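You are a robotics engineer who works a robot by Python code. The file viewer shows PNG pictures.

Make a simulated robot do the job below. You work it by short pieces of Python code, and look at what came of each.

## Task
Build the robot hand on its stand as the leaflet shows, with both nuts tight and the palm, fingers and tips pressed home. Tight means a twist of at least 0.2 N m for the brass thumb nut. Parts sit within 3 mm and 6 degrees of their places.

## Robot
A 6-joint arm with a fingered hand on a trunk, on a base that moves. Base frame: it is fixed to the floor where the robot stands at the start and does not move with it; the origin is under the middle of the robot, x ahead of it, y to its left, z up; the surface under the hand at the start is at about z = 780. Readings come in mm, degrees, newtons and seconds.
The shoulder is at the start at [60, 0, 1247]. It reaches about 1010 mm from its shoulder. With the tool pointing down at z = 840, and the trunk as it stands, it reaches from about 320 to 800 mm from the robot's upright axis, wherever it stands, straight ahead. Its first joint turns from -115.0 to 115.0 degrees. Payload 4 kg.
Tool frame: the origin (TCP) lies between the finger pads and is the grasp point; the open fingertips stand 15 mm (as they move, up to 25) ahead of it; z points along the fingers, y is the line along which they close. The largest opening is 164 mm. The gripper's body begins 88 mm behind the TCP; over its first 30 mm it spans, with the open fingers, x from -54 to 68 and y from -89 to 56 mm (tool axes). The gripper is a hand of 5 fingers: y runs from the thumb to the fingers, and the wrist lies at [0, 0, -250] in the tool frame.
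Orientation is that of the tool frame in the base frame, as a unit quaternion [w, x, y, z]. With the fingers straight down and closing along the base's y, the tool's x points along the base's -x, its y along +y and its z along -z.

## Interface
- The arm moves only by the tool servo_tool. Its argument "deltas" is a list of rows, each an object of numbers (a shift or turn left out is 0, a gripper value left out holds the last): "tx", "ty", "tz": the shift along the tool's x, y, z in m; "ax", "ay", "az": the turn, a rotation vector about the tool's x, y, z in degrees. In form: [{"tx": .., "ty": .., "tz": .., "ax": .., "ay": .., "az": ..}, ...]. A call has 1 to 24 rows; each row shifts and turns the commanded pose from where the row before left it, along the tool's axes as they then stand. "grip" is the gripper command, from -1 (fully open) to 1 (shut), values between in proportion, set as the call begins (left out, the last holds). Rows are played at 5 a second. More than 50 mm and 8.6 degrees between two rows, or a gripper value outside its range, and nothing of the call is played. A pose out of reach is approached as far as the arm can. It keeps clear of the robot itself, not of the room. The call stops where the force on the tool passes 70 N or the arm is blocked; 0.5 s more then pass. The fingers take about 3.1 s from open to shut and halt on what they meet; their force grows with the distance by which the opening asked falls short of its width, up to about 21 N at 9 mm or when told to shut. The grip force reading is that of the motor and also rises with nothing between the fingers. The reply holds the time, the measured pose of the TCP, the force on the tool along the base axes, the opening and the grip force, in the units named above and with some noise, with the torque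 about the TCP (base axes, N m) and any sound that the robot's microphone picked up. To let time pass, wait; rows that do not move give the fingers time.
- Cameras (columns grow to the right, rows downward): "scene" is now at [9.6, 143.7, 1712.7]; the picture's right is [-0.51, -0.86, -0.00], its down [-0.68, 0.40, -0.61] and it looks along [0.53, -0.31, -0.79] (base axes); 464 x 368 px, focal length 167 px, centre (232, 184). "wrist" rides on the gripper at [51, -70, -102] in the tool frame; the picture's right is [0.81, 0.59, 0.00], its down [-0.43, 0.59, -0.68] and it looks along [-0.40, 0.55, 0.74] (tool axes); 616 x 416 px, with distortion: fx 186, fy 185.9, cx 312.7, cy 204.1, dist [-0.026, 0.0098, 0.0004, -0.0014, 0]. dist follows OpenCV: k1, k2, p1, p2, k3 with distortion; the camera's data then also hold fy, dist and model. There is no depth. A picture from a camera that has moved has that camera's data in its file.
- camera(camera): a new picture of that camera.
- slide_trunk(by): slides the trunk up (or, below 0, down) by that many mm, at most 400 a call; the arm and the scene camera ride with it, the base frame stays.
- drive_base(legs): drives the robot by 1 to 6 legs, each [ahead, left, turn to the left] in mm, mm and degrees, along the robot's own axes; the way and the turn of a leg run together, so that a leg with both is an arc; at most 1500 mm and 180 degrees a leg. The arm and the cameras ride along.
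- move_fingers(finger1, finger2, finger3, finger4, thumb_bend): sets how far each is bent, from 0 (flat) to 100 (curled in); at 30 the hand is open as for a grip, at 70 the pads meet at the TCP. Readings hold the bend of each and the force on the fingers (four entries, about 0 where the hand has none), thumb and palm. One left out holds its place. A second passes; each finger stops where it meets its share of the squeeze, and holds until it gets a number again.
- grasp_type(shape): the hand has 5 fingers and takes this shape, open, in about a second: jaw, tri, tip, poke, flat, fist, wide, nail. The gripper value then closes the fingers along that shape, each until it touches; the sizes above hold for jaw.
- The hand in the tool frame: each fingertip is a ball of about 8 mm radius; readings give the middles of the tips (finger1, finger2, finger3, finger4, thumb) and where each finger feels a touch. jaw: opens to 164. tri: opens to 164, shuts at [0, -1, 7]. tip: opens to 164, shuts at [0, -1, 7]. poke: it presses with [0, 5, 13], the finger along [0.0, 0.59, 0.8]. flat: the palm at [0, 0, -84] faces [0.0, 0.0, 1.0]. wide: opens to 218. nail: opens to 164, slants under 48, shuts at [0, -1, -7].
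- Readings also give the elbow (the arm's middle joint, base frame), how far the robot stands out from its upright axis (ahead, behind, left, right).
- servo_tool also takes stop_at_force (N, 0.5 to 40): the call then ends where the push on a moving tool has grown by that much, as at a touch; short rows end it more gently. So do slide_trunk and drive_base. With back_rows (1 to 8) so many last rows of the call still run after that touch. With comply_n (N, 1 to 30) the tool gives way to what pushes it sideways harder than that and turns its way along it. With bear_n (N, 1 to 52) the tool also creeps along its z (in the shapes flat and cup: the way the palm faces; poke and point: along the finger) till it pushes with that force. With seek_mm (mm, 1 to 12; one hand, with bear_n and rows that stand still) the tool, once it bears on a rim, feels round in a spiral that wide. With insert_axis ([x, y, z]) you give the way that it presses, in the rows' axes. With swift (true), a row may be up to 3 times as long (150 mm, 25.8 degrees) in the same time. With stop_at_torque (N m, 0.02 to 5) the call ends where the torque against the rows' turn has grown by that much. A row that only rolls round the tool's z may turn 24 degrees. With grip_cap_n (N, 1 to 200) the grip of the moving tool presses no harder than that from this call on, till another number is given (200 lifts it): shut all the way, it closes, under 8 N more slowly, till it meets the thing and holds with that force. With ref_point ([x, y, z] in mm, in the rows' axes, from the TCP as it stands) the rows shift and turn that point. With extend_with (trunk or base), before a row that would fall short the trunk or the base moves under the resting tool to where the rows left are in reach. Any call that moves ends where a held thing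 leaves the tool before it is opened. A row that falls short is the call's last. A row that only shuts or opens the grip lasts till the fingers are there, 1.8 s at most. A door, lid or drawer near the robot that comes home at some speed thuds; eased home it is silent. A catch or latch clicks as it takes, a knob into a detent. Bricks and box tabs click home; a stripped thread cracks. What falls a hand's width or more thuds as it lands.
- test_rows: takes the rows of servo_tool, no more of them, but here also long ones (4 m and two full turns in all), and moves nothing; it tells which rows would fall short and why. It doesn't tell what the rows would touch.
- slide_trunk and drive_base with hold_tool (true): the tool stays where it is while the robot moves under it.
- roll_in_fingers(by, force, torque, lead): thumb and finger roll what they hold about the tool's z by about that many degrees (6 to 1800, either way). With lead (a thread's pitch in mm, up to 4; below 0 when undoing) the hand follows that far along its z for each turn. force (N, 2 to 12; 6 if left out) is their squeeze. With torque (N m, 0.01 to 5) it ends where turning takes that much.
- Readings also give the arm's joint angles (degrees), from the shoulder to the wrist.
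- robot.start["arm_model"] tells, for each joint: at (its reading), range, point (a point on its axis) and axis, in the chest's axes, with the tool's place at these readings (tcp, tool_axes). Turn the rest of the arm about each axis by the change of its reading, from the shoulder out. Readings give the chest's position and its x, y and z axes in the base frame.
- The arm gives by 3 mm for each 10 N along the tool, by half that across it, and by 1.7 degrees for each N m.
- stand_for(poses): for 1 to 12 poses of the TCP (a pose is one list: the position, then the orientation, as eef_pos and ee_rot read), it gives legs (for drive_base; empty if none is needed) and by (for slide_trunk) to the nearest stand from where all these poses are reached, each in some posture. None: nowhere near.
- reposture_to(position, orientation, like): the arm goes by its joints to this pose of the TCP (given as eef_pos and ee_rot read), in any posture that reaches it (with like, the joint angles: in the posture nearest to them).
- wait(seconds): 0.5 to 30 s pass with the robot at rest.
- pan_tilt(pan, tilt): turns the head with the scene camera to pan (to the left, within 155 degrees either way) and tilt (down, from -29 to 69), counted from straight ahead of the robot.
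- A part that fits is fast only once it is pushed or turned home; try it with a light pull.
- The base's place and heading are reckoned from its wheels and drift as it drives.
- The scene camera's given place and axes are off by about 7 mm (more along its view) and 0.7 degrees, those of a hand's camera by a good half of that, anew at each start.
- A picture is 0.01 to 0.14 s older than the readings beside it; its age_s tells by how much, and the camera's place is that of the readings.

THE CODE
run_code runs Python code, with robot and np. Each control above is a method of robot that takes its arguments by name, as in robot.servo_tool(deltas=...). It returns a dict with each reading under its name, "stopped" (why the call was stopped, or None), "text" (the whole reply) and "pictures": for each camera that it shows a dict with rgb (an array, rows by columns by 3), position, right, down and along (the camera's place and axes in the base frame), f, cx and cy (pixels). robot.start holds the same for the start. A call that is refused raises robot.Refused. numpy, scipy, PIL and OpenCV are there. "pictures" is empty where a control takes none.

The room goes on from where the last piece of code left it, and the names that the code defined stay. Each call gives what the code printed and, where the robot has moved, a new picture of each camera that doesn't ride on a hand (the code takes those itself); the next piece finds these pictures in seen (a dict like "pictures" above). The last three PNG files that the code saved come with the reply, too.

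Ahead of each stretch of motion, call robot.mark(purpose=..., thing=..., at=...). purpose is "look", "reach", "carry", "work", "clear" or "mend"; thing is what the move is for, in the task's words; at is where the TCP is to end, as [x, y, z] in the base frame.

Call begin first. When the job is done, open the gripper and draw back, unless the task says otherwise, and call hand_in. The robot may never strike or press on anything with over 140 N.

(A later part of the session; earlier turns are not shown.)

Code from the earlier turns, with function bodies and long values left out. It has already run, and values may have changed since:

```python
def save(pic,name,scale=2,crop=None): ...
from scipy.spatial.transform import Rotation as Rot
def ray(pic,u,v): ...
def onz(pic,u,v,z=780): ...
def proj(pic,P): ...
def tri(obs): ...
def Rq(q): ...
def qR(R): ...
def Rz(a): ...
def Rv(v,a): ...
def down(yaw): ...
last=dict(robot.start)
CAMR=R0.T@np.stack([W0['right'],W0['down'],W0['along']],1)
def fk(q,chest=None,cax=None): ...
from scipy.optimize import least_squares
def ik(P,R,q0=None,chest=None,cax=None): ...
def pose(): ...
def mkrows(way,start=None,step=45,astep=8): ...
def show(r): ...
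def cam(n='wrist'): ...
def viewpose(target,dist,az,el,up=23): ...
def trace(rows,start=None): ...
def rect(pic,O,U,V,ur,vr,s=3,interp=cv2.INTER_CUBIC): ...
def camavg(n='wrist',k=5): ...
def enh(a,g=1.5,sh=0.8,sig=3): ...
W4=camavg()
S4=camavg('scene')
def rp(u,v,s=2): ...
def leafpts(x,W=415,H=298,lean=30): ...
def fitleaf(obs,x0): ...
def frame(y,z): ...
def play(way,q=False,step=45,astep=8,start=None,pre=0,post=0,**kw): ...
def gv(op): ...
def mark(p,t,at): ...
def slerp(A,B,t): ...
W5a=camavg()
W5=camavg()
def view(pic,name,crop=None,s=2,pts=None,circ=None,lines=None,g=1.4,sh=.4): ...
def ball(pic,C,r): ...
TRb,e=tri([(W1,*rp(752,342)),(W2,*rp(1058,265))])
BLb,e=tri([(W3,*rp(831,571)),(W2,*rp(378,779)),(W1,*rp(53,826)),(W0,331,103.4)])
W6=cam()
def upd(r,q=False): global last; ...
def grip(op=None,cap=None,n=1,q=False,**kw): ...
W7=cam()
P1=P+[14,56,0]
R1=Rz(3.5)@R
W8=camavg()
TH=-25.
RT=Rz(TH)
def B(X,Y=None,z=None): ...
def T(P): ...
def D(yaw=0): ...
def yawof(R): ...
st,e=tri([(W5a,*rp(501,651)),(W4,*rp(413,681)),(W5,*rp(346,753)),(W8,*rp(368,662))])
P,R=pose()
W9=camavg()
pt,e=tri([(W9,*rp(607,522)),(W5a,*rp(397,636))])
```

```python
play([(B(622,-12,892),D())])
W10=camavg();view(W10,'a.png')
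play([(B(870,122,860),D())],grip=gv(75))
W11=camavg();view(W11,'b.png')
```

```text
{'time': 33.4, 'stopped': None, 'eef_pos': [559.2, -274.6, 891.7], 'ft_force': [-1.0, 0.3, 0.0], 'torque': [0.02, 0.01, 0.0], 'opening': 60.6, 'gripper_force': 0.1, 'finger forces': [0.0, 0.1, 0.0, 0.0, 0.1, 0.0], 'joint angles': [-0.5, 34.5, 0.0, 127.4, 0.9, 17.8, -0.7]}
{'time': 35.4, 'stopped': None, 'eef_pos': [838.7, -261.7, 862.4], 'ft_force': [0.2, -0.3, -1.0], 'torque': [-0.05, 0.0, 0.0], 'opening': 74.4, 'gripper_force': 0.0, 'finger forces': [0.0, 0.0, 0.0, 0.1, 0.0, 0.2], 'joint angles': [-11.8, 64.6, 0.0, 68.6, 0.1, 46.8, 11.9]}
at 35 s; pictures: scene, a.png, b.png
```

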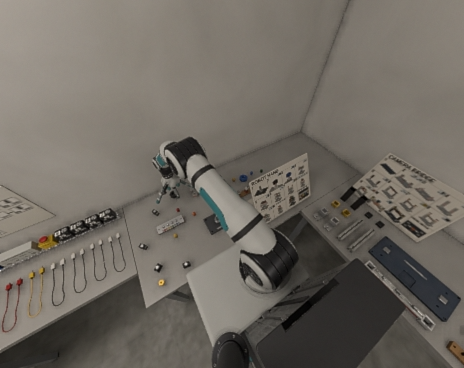

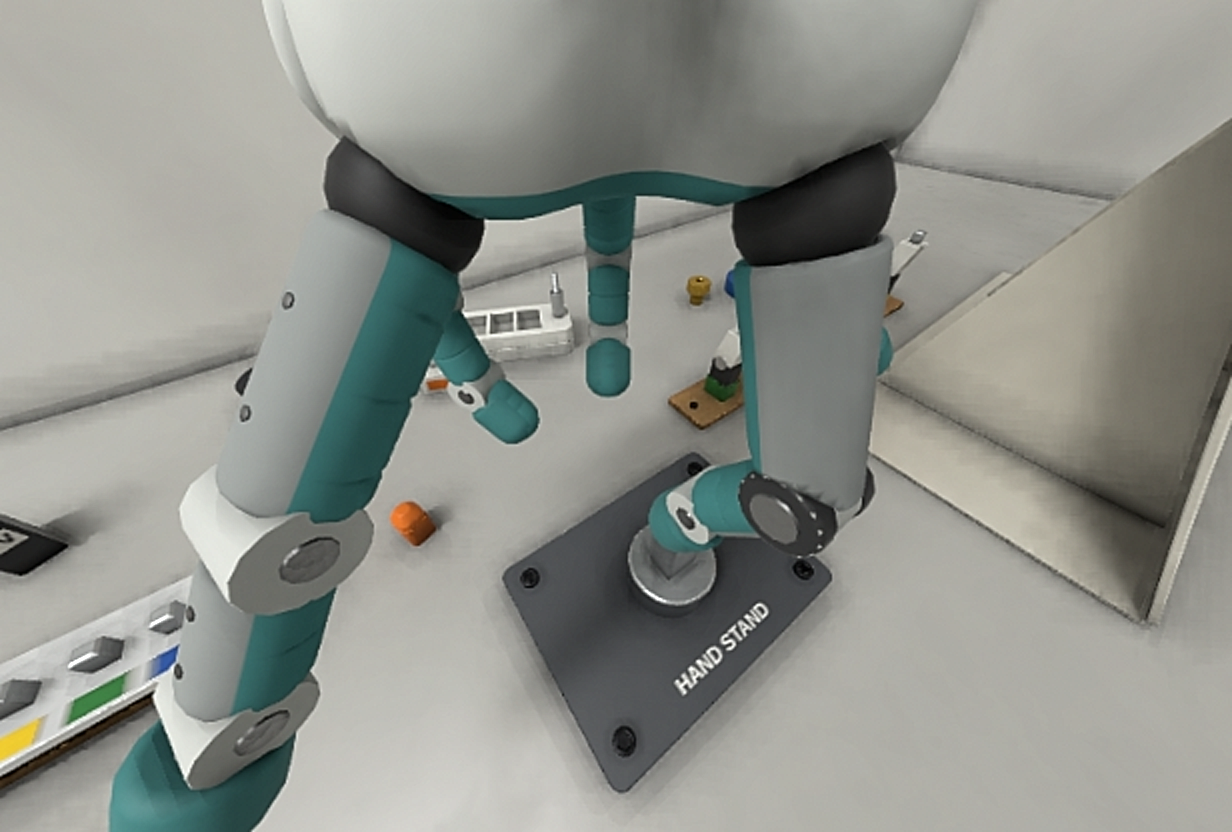

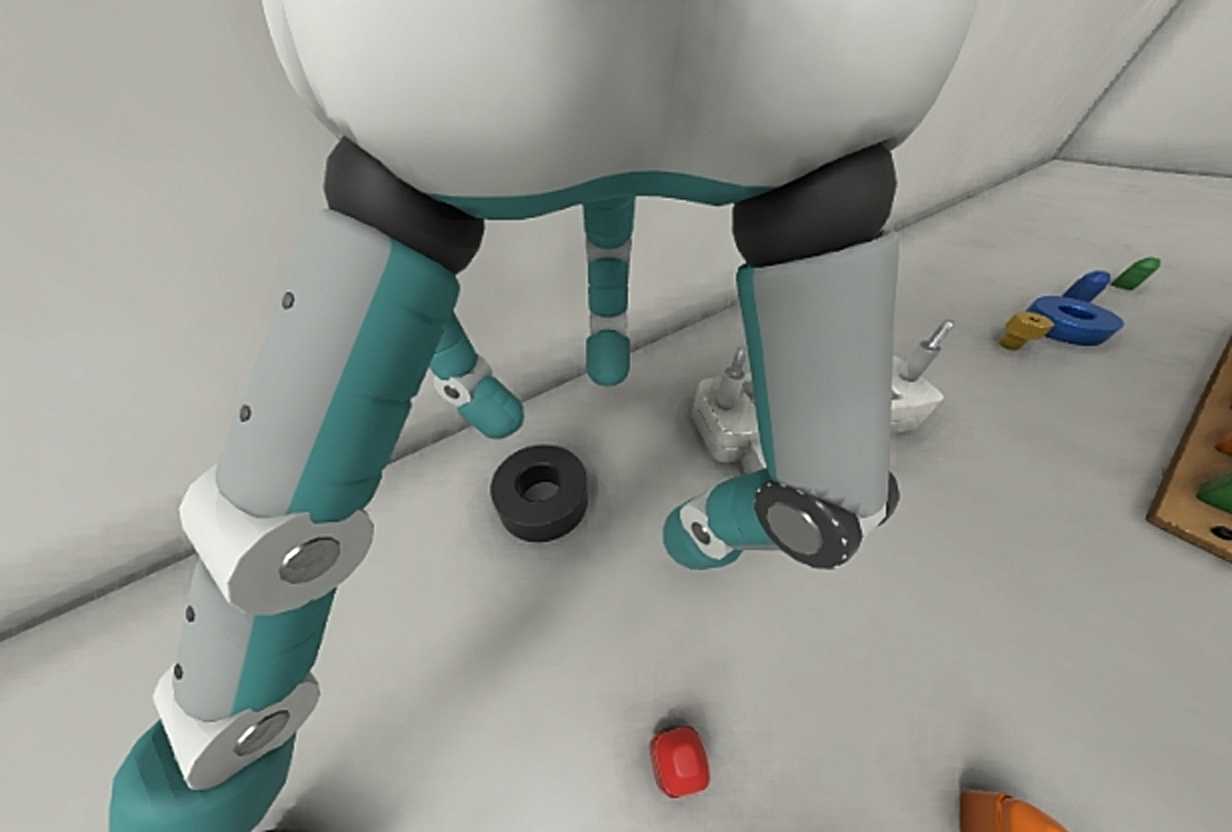

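```python
ps=[cam() for _ in range(6)]
for p_ in ps: print(p_['position'],np.round(p_['along'],4).tolist(),p_['age_s'])
r=robot.camera(camera='wrist');print([k for k in r if k!='pictures'],r['text'])
def blob(pic,u,v,rad=6,dark=True):
    g=pic['rgb'].astype(float).mean(2)
    for it in range(3):
        yy,xx=np.mgrid[0:416,0:616];d=np.hypot(xx-u,yy-v);m=d<=rad;ring=(d>rad-1)&(d<=rad+.7)
        bg=np.median(g[ring]);lo=np.percentile(g[m],15) if dark else np.percentile(g[m],85)
        w=np.clip((g-bg)/(lo-bg)*1.6-.3,0,1)*m
        u,v=(w*xx).sum()/w.sum(),(w*yy).sum()/w.sum()
    return u,v
OBS={'sBR':[(W4,394,576,5),(W5a,470,575,4),(W9,636,485,4)],
 'sFR':[(W4,413,681,6),(W5a,501,651,4),(W5,346,753,6),(W8,368,662,6),(W9,709,563,5),(W10,803,569,7)],
 'sBL':[(W5a,343,646,5),(W5,94,799,8),(W8,121,672,8),(W9,504,570,5),(W10,530,578,7)],
 'sFL':[(W5a,363,744,5),(W9,566,680,6),(W10,624,741,9)],
 'rack':[(W4,445,514,3),(W5a,493,519,3),(W9,642,431,3),(W10,693,405,4)]}
PO={k:[(p,*blob(p,*rp(u,v),rad)) for p,u,v,rad in o] for k,o in OBS.items()}
for k,o in PO.items(): X,e=tri(o);print(k,T(X),e)
```

```text
[ 795.9 -185.6  964.1] [0.3256, -0.5939, -0.7357] 0.038
[ 795.9 -185.6  964.1] [0.3256, -0.5939, -0.7357] 0.038
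[ 795.9 -185.6  964.1] [0.3256, -0.5939, -0.7357] 0.038
[ 795.9 -185.6  964.1] [0.3256, -0.5939, -0.7357] 0.038
[ 795.9 -185.6  964.1] [0.3256, -0.5939, -0.7357] 0.038
[ 795.9 -185.6  964.1] [0.3256, -0.5939, -0.7357] 0.038
['stopped', 'text', 'taken'] taken
sBR [635.4 -96.  790.1] [1.4, 0.7, 1.5]
sFR [551.8 -96.1 788.8] [2.2, 0.7, 1.5, 1.1, 1.0, 0.9]
sBL [635.7  28.2 787.2] [0.8, 1.3, 1.1, 0.3, 1.4]
sFL [552.2  28.5 785.9] [0.5, 0.7, 0.3]
rack [ 683.9 -143.8  783.4] [1.5, 0.8, 1.1, 0.5]
at 35 s; pictures: none, as the robot has not moved
```

```python
for p_ in (W4,W5a,W5,W8,W9,W10,W11):
    P,R=p_['tcp'];C=np.stack([p_['right'],p_['down'],p_['along']],1)
    print(np.round(R.T@(p_['position']-P),2).tolist(),np.round(np.degrees(Rot.from_matrix(CAMR.T@R.T@C).as_rotvec()),2).tolist(), 'tilt',np.round(np.degrees(T(R[:,2])[:2]),2).tolist())
view(W11,'a.png',(860,240,1232,580),6);view(W9,'b.png',(400,290,780,460),6);view(W10,'c.png',(440,200,960,440),5)
```

```text
[53.31, -70.53, -102.58] [0.05, -0.11, -0.02] tilt [9.05, -4.88]
[52.51, -70.35, -101.31] [0.1, -0.23, -0.01] tilt [-4.45, 0.14]
[52.45, -71.03, -101.94] [0.12, -0.06, -0.16] tilt [-23.51, 1.61]
[53.15, -70.28, -100.4] [0.14, -0.32, -0.01] tilt [-23.74, 0.28]
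[51.66, -72.55, -100.51] [-0.01, -0.01, 0.04] tilt [-0.09, -0.35]
[51.64, -70.89, -102.75] [0.05, -0.18, 0.02] tilt [0.28, 0.23]
[50.74, -71.29, -101.53] [-0.05, -0.18, 0.07] tilt [-0.16, -0.03]
at 35 s; pictures: a.png, b.png, c.png
```

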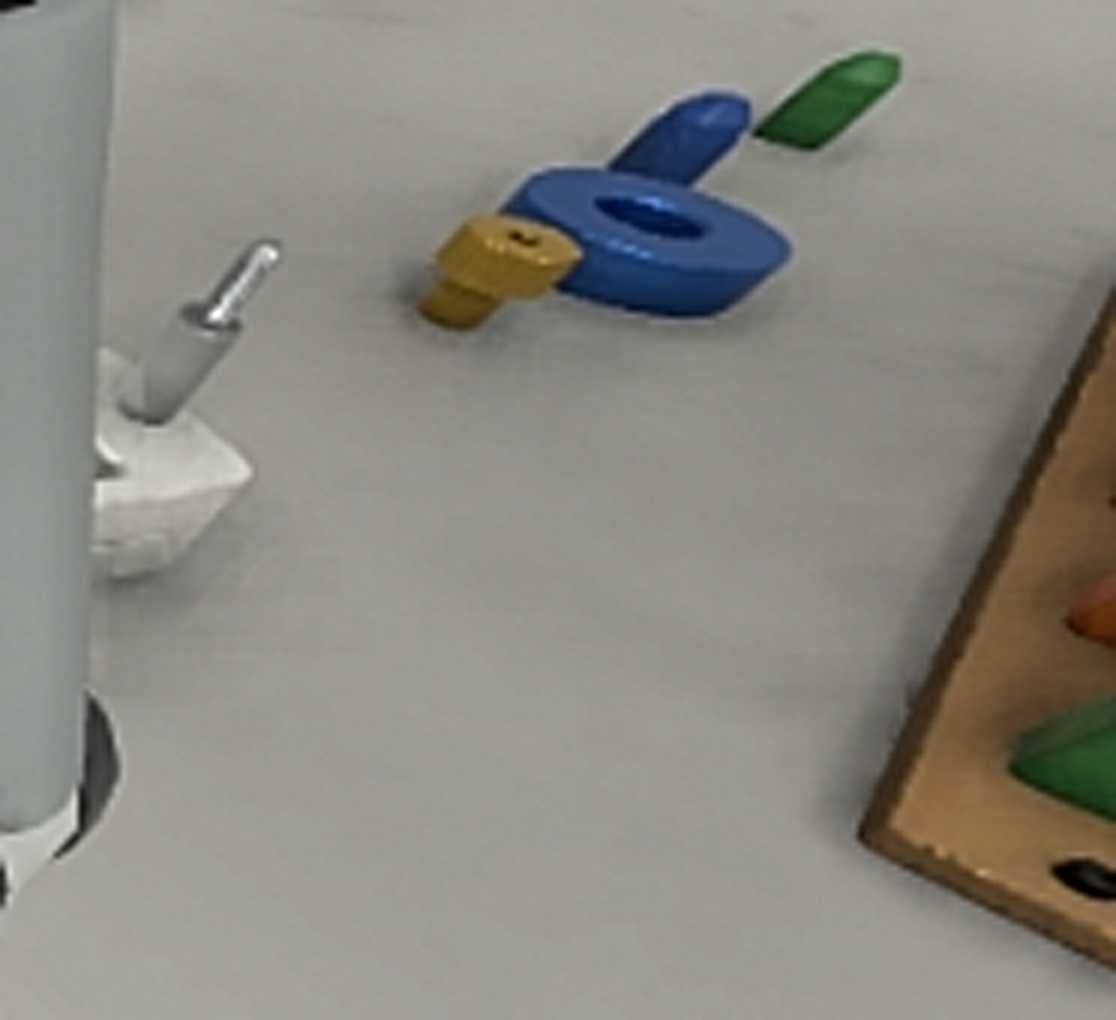

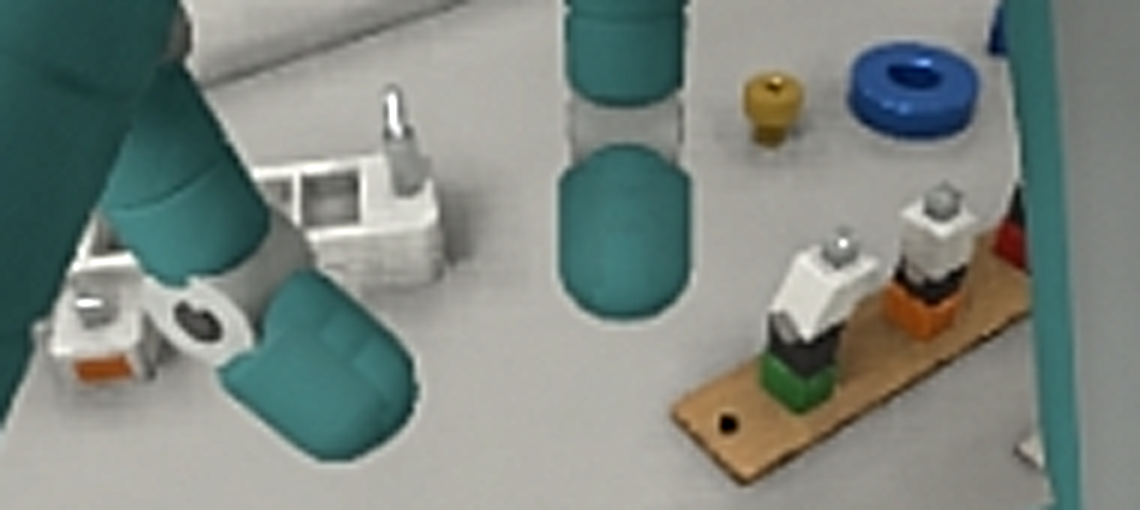

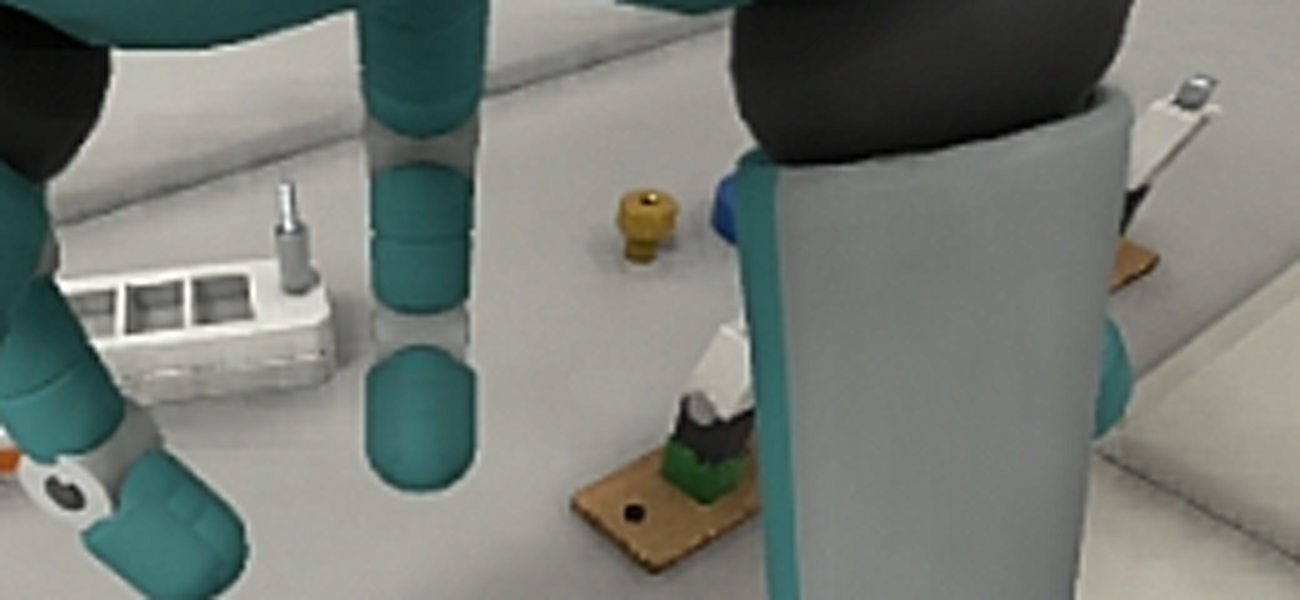

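```python
def cp(crop,s,x,y): return rp(crop[0]+(x+.5)*2/s-.5,crop[1]+(y+.5)*2/s-.5)
PO['rack'].append((W11,*cp((860,240),6,1090,878)))
PO['nut2']=[(W11,*cp((860,240),6,523,237)),(W9,*cp((400,290),6,774,85)),(W10,*cp((440,200),5,649,199)),(W5a,*rp(543,401)),(W4,*rp(524,397))]
PO['studR']=[(W11,*cp((860,240),6,268,248)),(W9,*cp((400,290),6,393,90)),(W10,*cp((440,200),5,287,185))]
PO['TR']=[(W4,*rp(1025,163)),(W5a,*rp(996,240)),(W5,*rp(955,276))]
PO['TL']=[(W5a,*rp(664,363)),(W5,*rp(400+331/3,280+850/3))]
PO['blueR']=[(W11,*cp((860,240),6,652,216)),(W9,*cp((400,290),6,914,72)),(W8,*rp(508,318)),(W5a,*rp(591,395)),(W4,*rp(579,393))]
CAMP0=np.array([52,-70.6,-101.6]);CAMR0=CAMR@Rot.from_rotvec([.05,-.13,0],degrees=True).as_matrix();CAMR0=Rot.from_matrix(CAMR0).as_matrix()
def recam(p,cP,cR,dP=np.zeros(3),dR=np.zeros(3),src='tcp'):
    q=dict(p)
    if src=='tcp': P,R=p['tcp']
    else:
        C=Rot.from_matrix(np.stack([p['raw'][1],p['raw'][2],p['raw'][3]],1)).as_matrix();R=C@CAMR0.T;P=p['raw'][0]-R@CAMP0
    R=Rot.from_rotvec(dR,degrees=True).as_matrix()@R;P=P+dP
    C=R@cR;q['position']=P+R@cP;q['right'],q['down'],q['along']=C.T;return q
for p_ in (W4,W5a,W5,W6,W7,W8,W9,W10,W11): p_.setdefault('raw',(p_['position'],p_['right'],p_['down'],p_['along']))
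def BA(PO,src='tcp',sp=.3,sr=.06,sig=.4,verbose=True):
    pics=[];[pics.append(p) for o in PO.values() for p,_,_ in o if not any(p is x for x in pics)]
    keys=list(PO);X0=np.array([tri(PO[k])[0] for k in keys]);n=len(pics)
    def f(x):
        cP=CAMP0+x[:3];cR=CAMR0@Rot.from_rotvec(x[3:6],degrees=True).as_matrix();d=x[6:6+6*n].reshape(n,6);X=x[6+6*n:].reshape(-1,3)
        cs={id(p):recam(p,cP,cR,d[i,:3],d[i,3:],src) for i,p in enumerate(pics)}
        r=[(proj(cs[id(p)],X[j])[0]-[u,v])/sig for j,k in enumerate(keys) for p,u,v in PO[k]]
        return np.r_[np.concatenate(r),(d[:,:3]/sp).ravel(),(d[:,3:]/sr).ravel(),x[:3]/3,x[3:6]/.4]
    s=least_squares(f,np.r_[np.zeros(6+6*n),X0.ravel()],loss='soft_l1',f_scale=2);x=s.x
    sd=np.sqrt(np.diag(np.linalg.inv(s.jac.T@s.jac)))
    if verbose:
        print(src,'cost',round(s.cost,1),'n',len(s.fun)-len(x),'dP',np.round(x[:3],2).tolist(),np.round(sd[:3],2).tolist(),'dR',np.round(x[3:6],2).tolist(),np.round(sd[3:6],2).tolist())
        print({k:T(X).round(1).tolist() for k,X in zip(keys,x[6+6*n:].reshape(-1,3))})
    return CAMP0+x[:3],CAMR0@Rot.from_rotvec(x[3:6],degrees=True).as_matrix(),s,pics
for src in ('tcp','cam'): o=BA(PO,src);print(np.round(o[2].x[6:6+6*len(o[3])].reshape(-1,6)*[1,1,1,10,10,10],1))
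```

```text
tcp cost 12.0 n 50 dP [-0.09, -0.43, -4.07] [2.69, 1.67, 1.21] dR [0.15, 0.32, -0.09] [0.16, 0.13, 0.08]
{'sBR': [636.6, -94.2, 791.9], 'sFR': [552.8, -94.5, 791.2], 'sBL': [636.6, 30.4, 791.4], 'sFL': [552.1, 29.9, 792.5], 'rack': [685.1, -142.0, 785.5], 'nut2': [810.4, -271.0, 802.9], 'studR': [835.7, -107.5, 847.1], 'TR': [566.6, -688.6, 1043.1], 'TL': [592.8, -272.5, 1045.3], 'blueR': [792.7, -341.2, 792.7]}
[[ 0.   0.3 -0.   0.2  0.1  0.4]
 [ 0.1 -0.1 -0.1 -0.2 -0.2 -0.1]
 [ 0.   0.2 -0.2  0.6  0.2 -0.1]
 [-0.  -0.1  0.1  0.1 -0.2  0.1]
 [-0.1 -0.1 -0.  -0.4  0.2  0.1]
 [-0.1 -0.2  0.2 -0.1  0.  -0.2]
 [ 0.  -0.   0.  -0.1  0.1  0. ]]
cam cost 13.9 n 50 dP [2.13, -3.32, -3.1] [2.9, 1.77, 1.2] dR [-0.03, 0.31, -0.1] [0.16, 0.13, 0.09]
{'sBR': [633.1, -92.2, 792.4], 'sFR': [549.6, -92.6, 791.7], 'sBL': [633.1, 31.8, 792.1], 'sFL': [549.0, 31.3, 791.7], 'rack': [682.0, -140.1, 785.8], 'nut2': [806.5, -268.5, 804.1], 'studR': [831.8, -105.6, 847.8], 'TR': [564.5, -688.4, 1043.4], 'TL': [589.9, -270.0, 1044.9], 'blueR': [788.7, -338.3, 794.1]}
[[-0.1  0.  -0.1  0.1  0.3  0.2]
 [ 0.2  0.2  0.   0.1 -0.1  0.3]
 [ 0.3 -0.1  0.   0.1 -0.2 -0.2]
 [-0.1 -0.2 -0.1 -0.6 -0.  -0.3]
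 [ 0.1  0.1  0.2  0.2 -0.3  0.2]
 [-0.2  0.1 -0.1  0.2  0.2 -0. ]
 [-0.1  0.   0.1 -0.1  0.2 -0.2]]
at 35 s; pictures: none, as the robot has not moved
```

```python
print(W6['position'],W7['position'],W6['tcp'][0],W7['tcp'][0])
P,R=W5['tcp'];f3=np.array([-22.2,30.3,5.9]);uv3=proj(W5,P+R@f3)[0]+[-.4,-.3]
TOOLOBS=[(f3,uv3,.7)]
def toolcam(cP,cR): 
    q=dict(W5);q['position']=cP;q['right'],q['down'],q['along']=cR.T;return q
def BA(PO,src='tcp',sp=.35,sr=.06,sig=.35,verbose=True):
    pics=[];[pics.append(p) for o in PO.values() for p,_,_ in o if not any(p is x for x in pics)]
    keys=list(PO);X0=np.array([tri(PO[k])[0] for k in keys]);n=len(pics)
    def f(x):
        cP=CAMP0+x[:3];cR=CAMR0@Rot.from_rotvec(x[3:6],degrees=True).as_matrix();d=x[6:6+6*n].reshape(n,6);X=x[6+6*n:].reshape(-1,3)
        cs={id(p):recam(p,cP,cR,d[i,:3],d[i,3:],src) for i,p in enumerate(pics)}
        r=[(proj(cs[id(p)],X[j])[0]-[u,v])/sig for j,k in enumerate(keys) for p,u,v in PO[k]]
        r+=[(proj(toolcam(cP,cR),a)[0]-b)/s_ for a,b,s_ in TOOLOBS]
        return np.r_[np.concatenate(r),(d[:,:3]/sp).ravel(),(d[:,3:]/sr).ravel(),x[:3]/3,x[3:6]/.4]
    s=least_squares(f,np.r_[np.zeros(6+6*n),X0.ravel()],loss='soft_l1',f_scale=2);x=s.x
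    sd=np.sqrt(np.diag(np.linalg.inv(s.jac.T@s.jac)))
    global PTS
    PTS={k:T(X) for k,X in zip(keys,x[6+6*n:].reshape(-1,3))}
    if verbose:
        print(src,'cost',round(s.cost,1),'n',len(s.fun)-len(x),'dP',np.round(x[:3],2).tolist(),np.round(sd[:3],2).tolist(),'dR',np.round(x[3:6],2).tolist(),np.round(sd[3:6],2).tolist())
        print({k:v.round(1).tolist() for k,v in PTS.items()})
    return CAMP0+x[:3],CAMR0@Rot.from_rotvec(x[3:6],degrees=True).as_matrix(),s,pics
CP,CR,_,_=BA(PO)
ALL=[W4,W5a,W5,W6,W7,W8,W9,W10,W11]
def setcal():
    for p in ALL: p.update({k:v for k,v in recam(p,CP,CR).items() if k in('position','right','down','along')})
setcal()
def shot(k=4):
    p=camavg('wrist',k);p['raw']=(p['position'],p['right'],p['down'],p['along']);p['tips']=np.array(last['fingertips']);p=recam(p,CP,CR);ALL.append(p);return p
def TZ(pic,u,v,z): return T(onz(pic,*rp(u,v),z))
print('wall',TZ(W11,0,637,780),TZ(W11,730,305,780))
def circ(C,r,n=48): t=np.linspace(0,2*np.pi,n);return np.array([B(C[0]+r*np.cos(a),C[1]+r*np.sin(a),C[2]) for a in t])
C,e=tri([(W11,*rp(538,481)),(W4,*rp(127,467))]);print(T(C),e)
view(W11,'a.png',(460,410,620,570),12)
```

```text
[ 397.9 -480.  1151.7] [ 398.1 -480.  1151.4] [ 393.6 -536.3 1031.2] [ 393.8 -536.2 1030.9]
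tcp cost 14.8 n 52 dP [1.43, -2.04, -2.8] [0.89, 1.07, 0.87] dR [0.06, 0.3, -0.1] [0.15, 0.12, 0.08]
{'sBR': [635.2, -93.0, 790.6], 'sFR': [551.3, -93.4, 790.1], 'sBL': [635.0, 31.6, 790.5], 'sFL': [550.6, 31.0, 791.1], 'rack': [683.7, -140.8, 784.5], 'nut2': [808.9, -269.9, 802.1], 'studR': [834.2, -106.3, 846.2], 'TR': [565.2, -688.6, 1042.3], 'TL': [591.1, -271.1, 1044.4], 'blueR': [791.3, -340.2, 792.1]}
wall [990.  365.5 780. ] [ 991.2 -116.1  780. ]
[912.1 134.  796.5] [0.8, 0.8]
at 35 s; pictures: a.png
```

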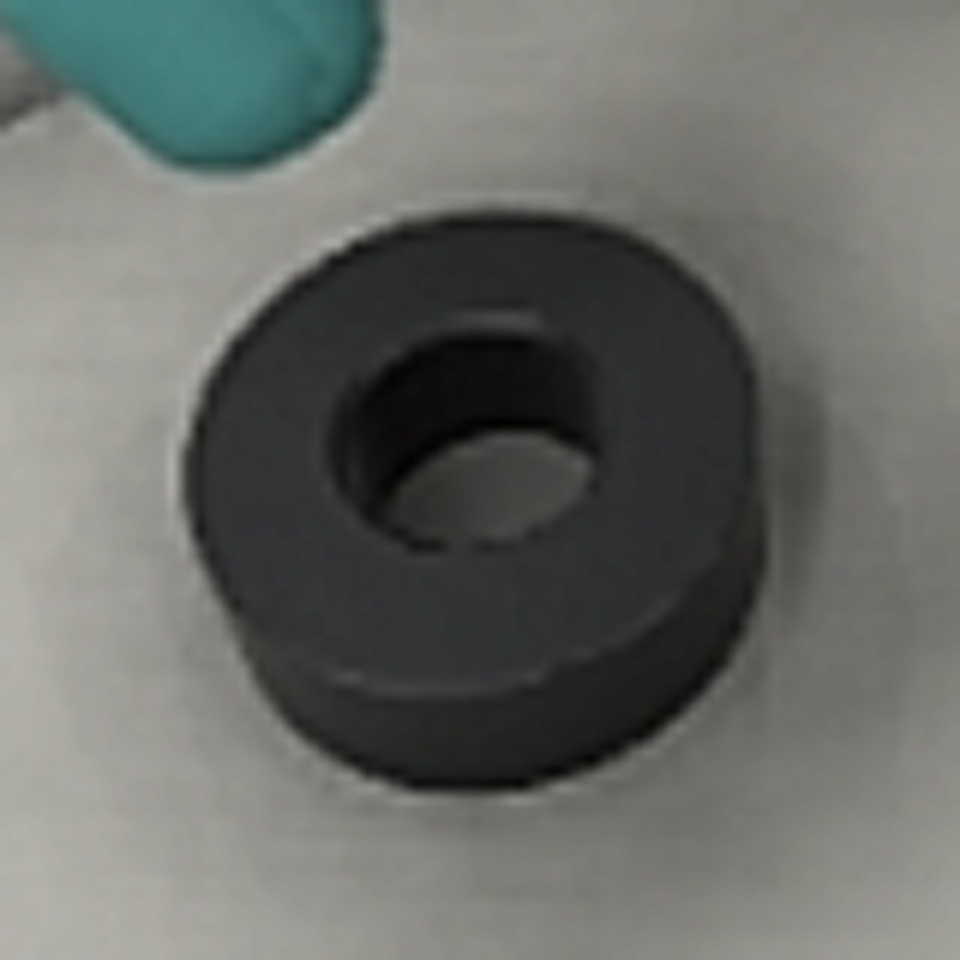

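```python
def fitcirc(pic,pts,z):
    X=np.array([T(onz(pic,*p,z))[:2] for p in pts]);s=least_squares(lambda x:np.hypot(*(X-x[:2]).T)-x[2],[*X.mean(0),10]);return s.x,np.abs(s.fun).max().round(2)
c=lambda x,y:cp((460,410),12,x,y)
top=[c(*p) for p in ((185,470),(300,287),(510,212),(700,290),(757,420),(650,622),(460,695),(300,660))]
bot=[c(*p) for p in ((260,675),(360,768),(470,791),(620,755),(735,650))]
for z in (794,796,798): print(z,fitcirc(W11,top,z))
for z in (778,780,782): print(z,fitcirc(W11,bot,z))
print(fitcirc(W11,[c(*p) for p in ((335,450),(380,365),(490,328),(580,355),(603,440),(550,525),(450,550),(370,522))],795))
print('studL',TZ(W11,740,350,846),'palm corner',TZ(W11,697,383,805),'red',TZ(W11,683,762,800),'servo',TZ(W9,72,532,810),'orange',TZ(W10,407,512,800))
```

```text
794 (array([912.2, 134.1,  25.9]), np.float64(0.48))
796 (array([910.9, 134.5,  25.6]), np.float64(0.48))
798 (array([909.5, 134.9,  25.3]), np.float64(0.47))
778 (array([910.3, 134.3,  25.5]), np.float64(0.07))
780 (array([909.1, 134.6,  25.3]), np.float64(0.07))
782 (array([908., 135.,  25.]), np.float64(0.07))
(array([911.7, 134.4,  12.2]), np.float64(0.39))
studL [888.6  16.5 846. ] palm corner [911.8  15.1 805. ] red [782.4 150.7 800. ] servo [836.  277.2 810. ] orange [707.5  74.4 800. ]
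at 35 s; pictures: none, as the robot has not moved
```

```python
def show(r):
    P,R=pose();tl=np.degrees(T(R[:,2])[:2])
    print('t',r['time'],'stop',r['stopped'],'T',T(P),'yaw %.1f tilt'%yawof(R),tl,'F',T(r.get('mean force',r['ft_force'])),'M',np.round(T(r['torque']),2).tolist(),'op',r['opening'],'ff',r['finger forces'])
    extra=[l for l in r['text'].split('\n') if l.split(':')[0] not in r and not l.startswith('joints allow')]
    if extra: print('  >>',extra)
def go(X,Y,z,yaw=0,**kw): return play([(B(X,Y,z),D(yaw))],**kw)
mark('reach','black ring',B(909.5,134.8,797.5))
go(906,134,826,40,grip=gv(68))
W12=shot();view(W12,'a.png',lines=[circ((909.5,134.8,797),25.3),circ((909.5,134.8,780),25.3)])
```

```text
t 37.1 stop None T [905.3 136.1 824.7] yaw 39.7 tilt [ 0.1 -0.5] F [-1.3 -0.1  3.3] M [-0.33, -0.15, -0.19] op 68.8 ff [0.1, 0.0, 0.0, 3.0, 0.0, 0.1]
at 37 s; pictures: scene, a.png
```

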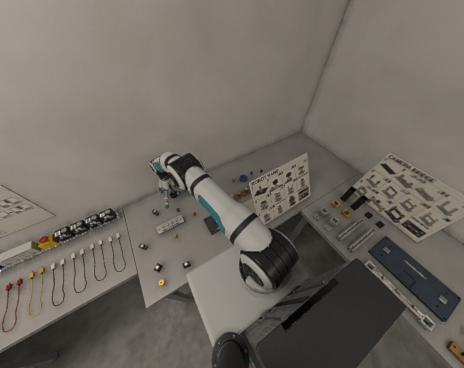

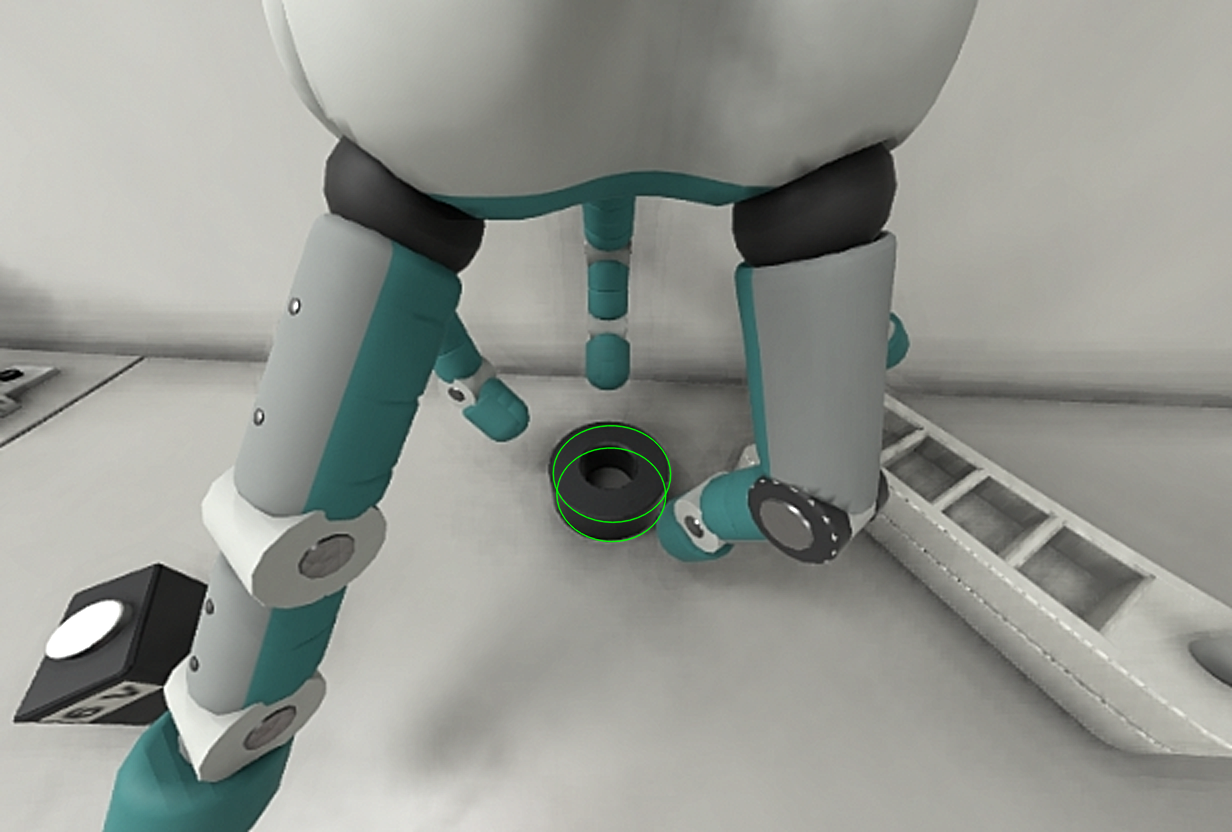

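```python
print(last['text'])
P,R=pose()
print('touch',[T(P+R@np.array(t)) for t in last['touch'] if t is not None],'tip4',T(P+R@np.array(last['fingertips'][3])))
for u,v in ((1150,575),(1100,632),(1055,520),(1012,567),(975,468),(940,503)): print(TZ(W12,u,v,810))
print(TZ(W12,1130,755,780),TZ(W12,880,545,780))
S5=camavg('scene');save(enh(S5['rgb'],1.4,.6,1),'a.png',12,(140,160,250,235))
view(W12,'b.png',(700,300,1232,800),4)
view(W8,'c.png',(0,300,300,460),8)
```

```text
time: 37.1
eef_pos: [878.0, -259.2, 824.7]
ee_rot: [0.002, 0.611, 0.792, -0.004]
ft_force: [-1.2, 0.4, 3.3]
torque: [-0.36, 0.0, -0.19]
opening: 68.8
gripper_force: 0.0
shape: tip
bend: [0.0, 53.0, 53.0, 0.0, 53.0]
finger forces: [0.1, 0.0, 0.0, 3.0, 0.0, 0.1]
fingertips: [[114.2, -37.3, -11.2], [24.9, 34.2, 6.8], [-23.6, 34.6, 7.4], [-111.7, -36.0, -11.4], [-0.6, -41.9, 5.6]]
touch: [-, -, -, [-113.1, -32.0, -5.8], -]
joint angles: [-12.9, 76.0, 0.0, 52.0, -0.8, 51.8, -26.2]
elbow: [539.4, -183.5, 1297.3]
joints allow a turn about the tool's z of: [200.0, -140.0]
trunk travel left (down, up): [-775.0, 215.0]
robot x, y, heading: [140.6, -86.2, -24.8]
stands out: [819.0, 352.0, 319.0, 308.0]
chest position: [145.3, -86.5, 1246.3]
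chest axes: [[0.9067, -0.4218, -0.002], [0.4218, 0.9067, -0.0015], [0.0025, 0.0005, 1.0]]
head pan, tilt: [-30.7, 52.3]
touch [array([952.9,  28.7, 831.5])] tip4 [948.9  27.3 837.1]
[871.2 -38.8 810. ]
[852.6  -9.6 810. ]
[889.  -24.3 810. ]
[870.3   2.4 810. ]
[910.7  -9.8 810. ]
[893.2  12.9 810. ]
[828.5 -25.2 780. ] [890.2  19.7 780. ]
at 37 s; pictures: a.png, b.png, c.png
```

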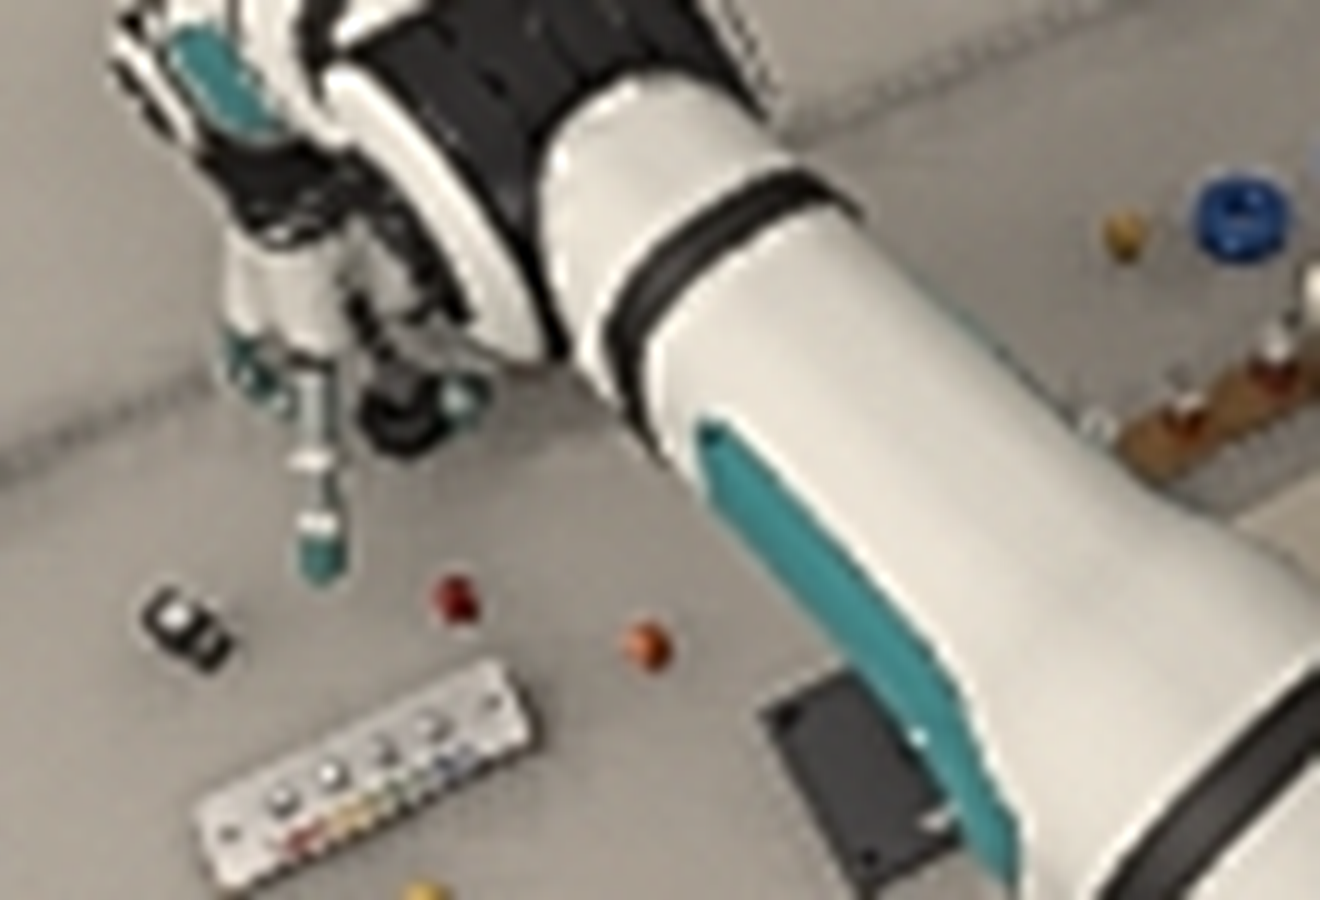

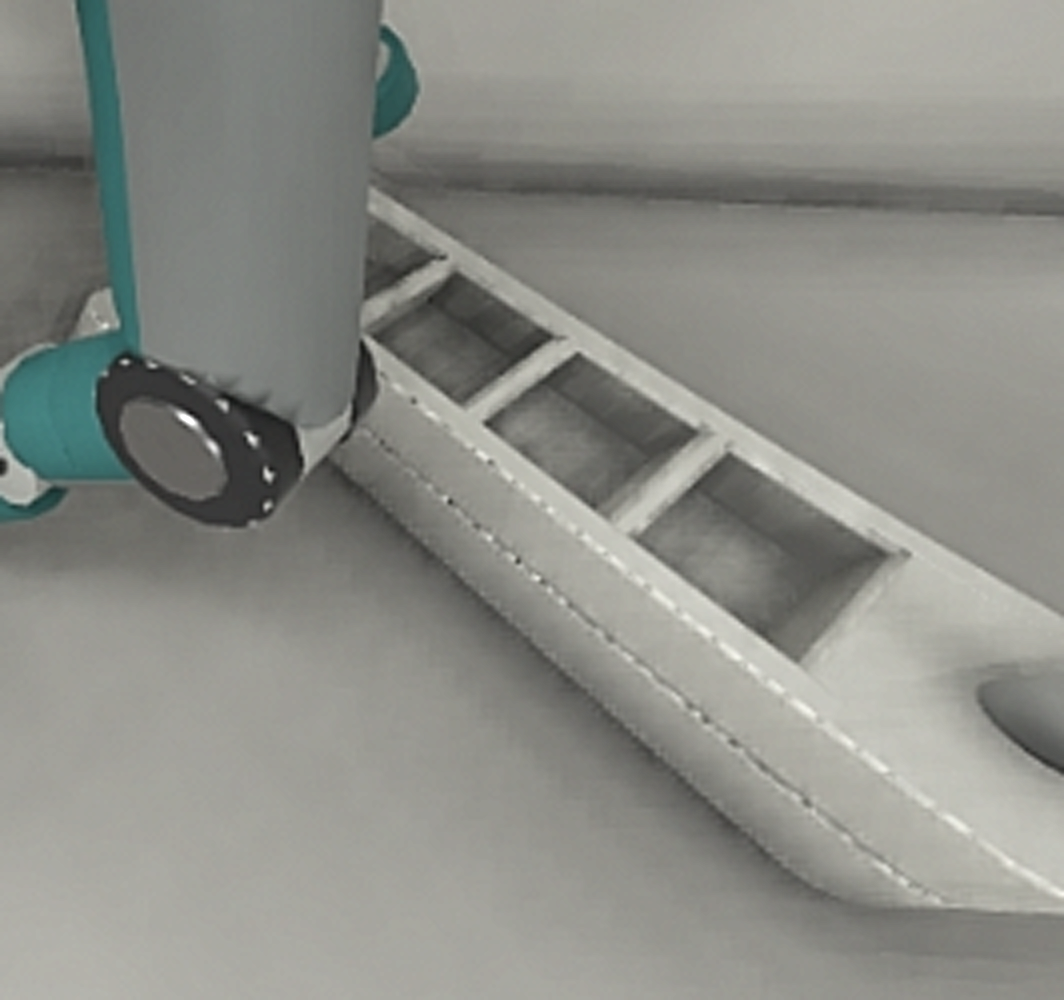

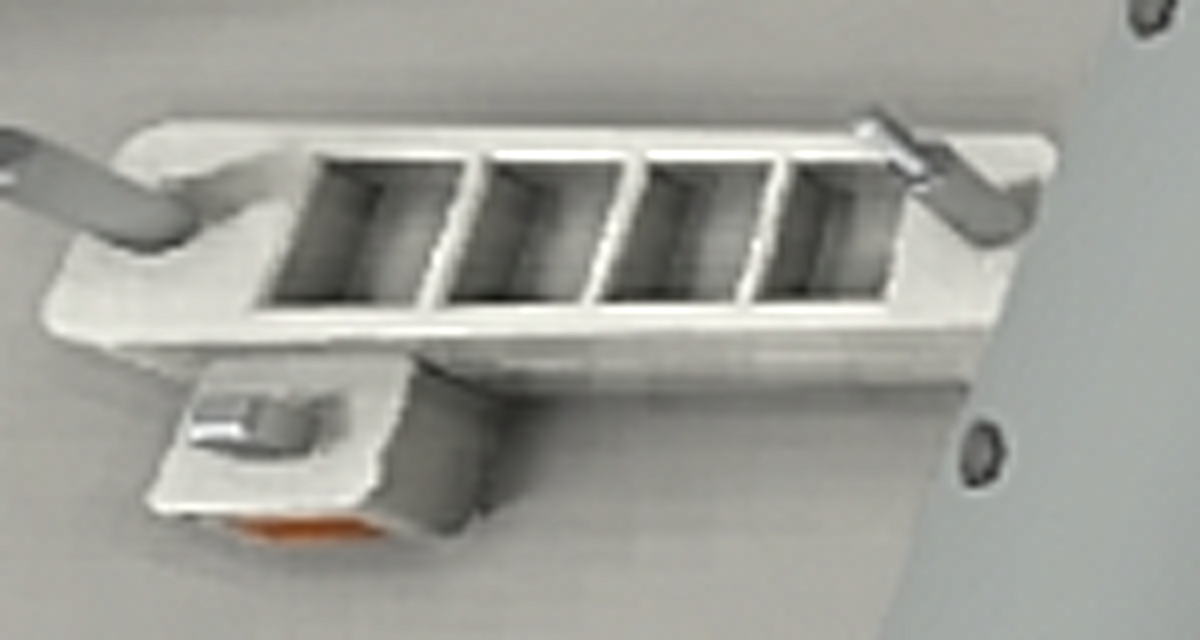

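```python
P,R=pose();t=T(P)
mark('mend','palm',B(t[0]-8,t[1]+3,t[2]+28))
play([(B(t[0]-8,t[1]+3,t[2]+28),R)],step=4)
W13=shot();view(W13,'a.png')
```

```text
t 39.0 stop None T [896.7 137.5 852.3] yaw 40.1 tilt [0.1 0.1] F [-0.  -0.1  0.7] M [0.0, 0.02, -0.01] op 68.8 ff [0.1, 0.1, 0.1, 0.1, 0.1, 0.1]
at 39 s; pictures: scene, a.png
```

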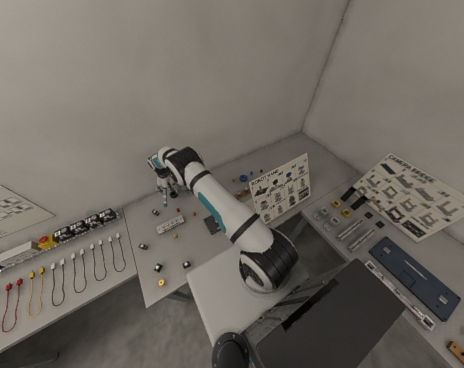

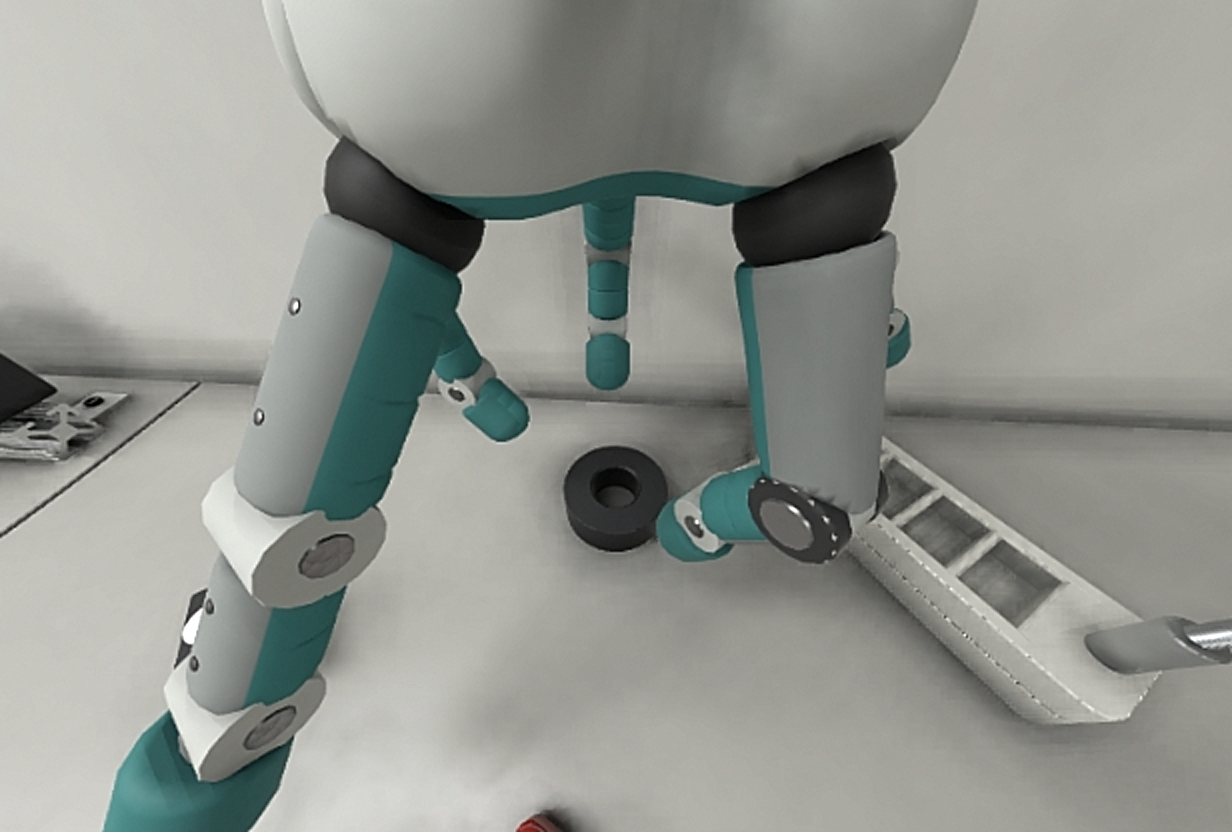

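```python
view(W5,'a.png',(0,410,280,570),8);view(W13,'b.png',(830,420,1232,760),6);view(W10,'c.png',(440,250,620,390),10)
```

```text
at 39 s; pictures: a.png, b.png, c.png
```

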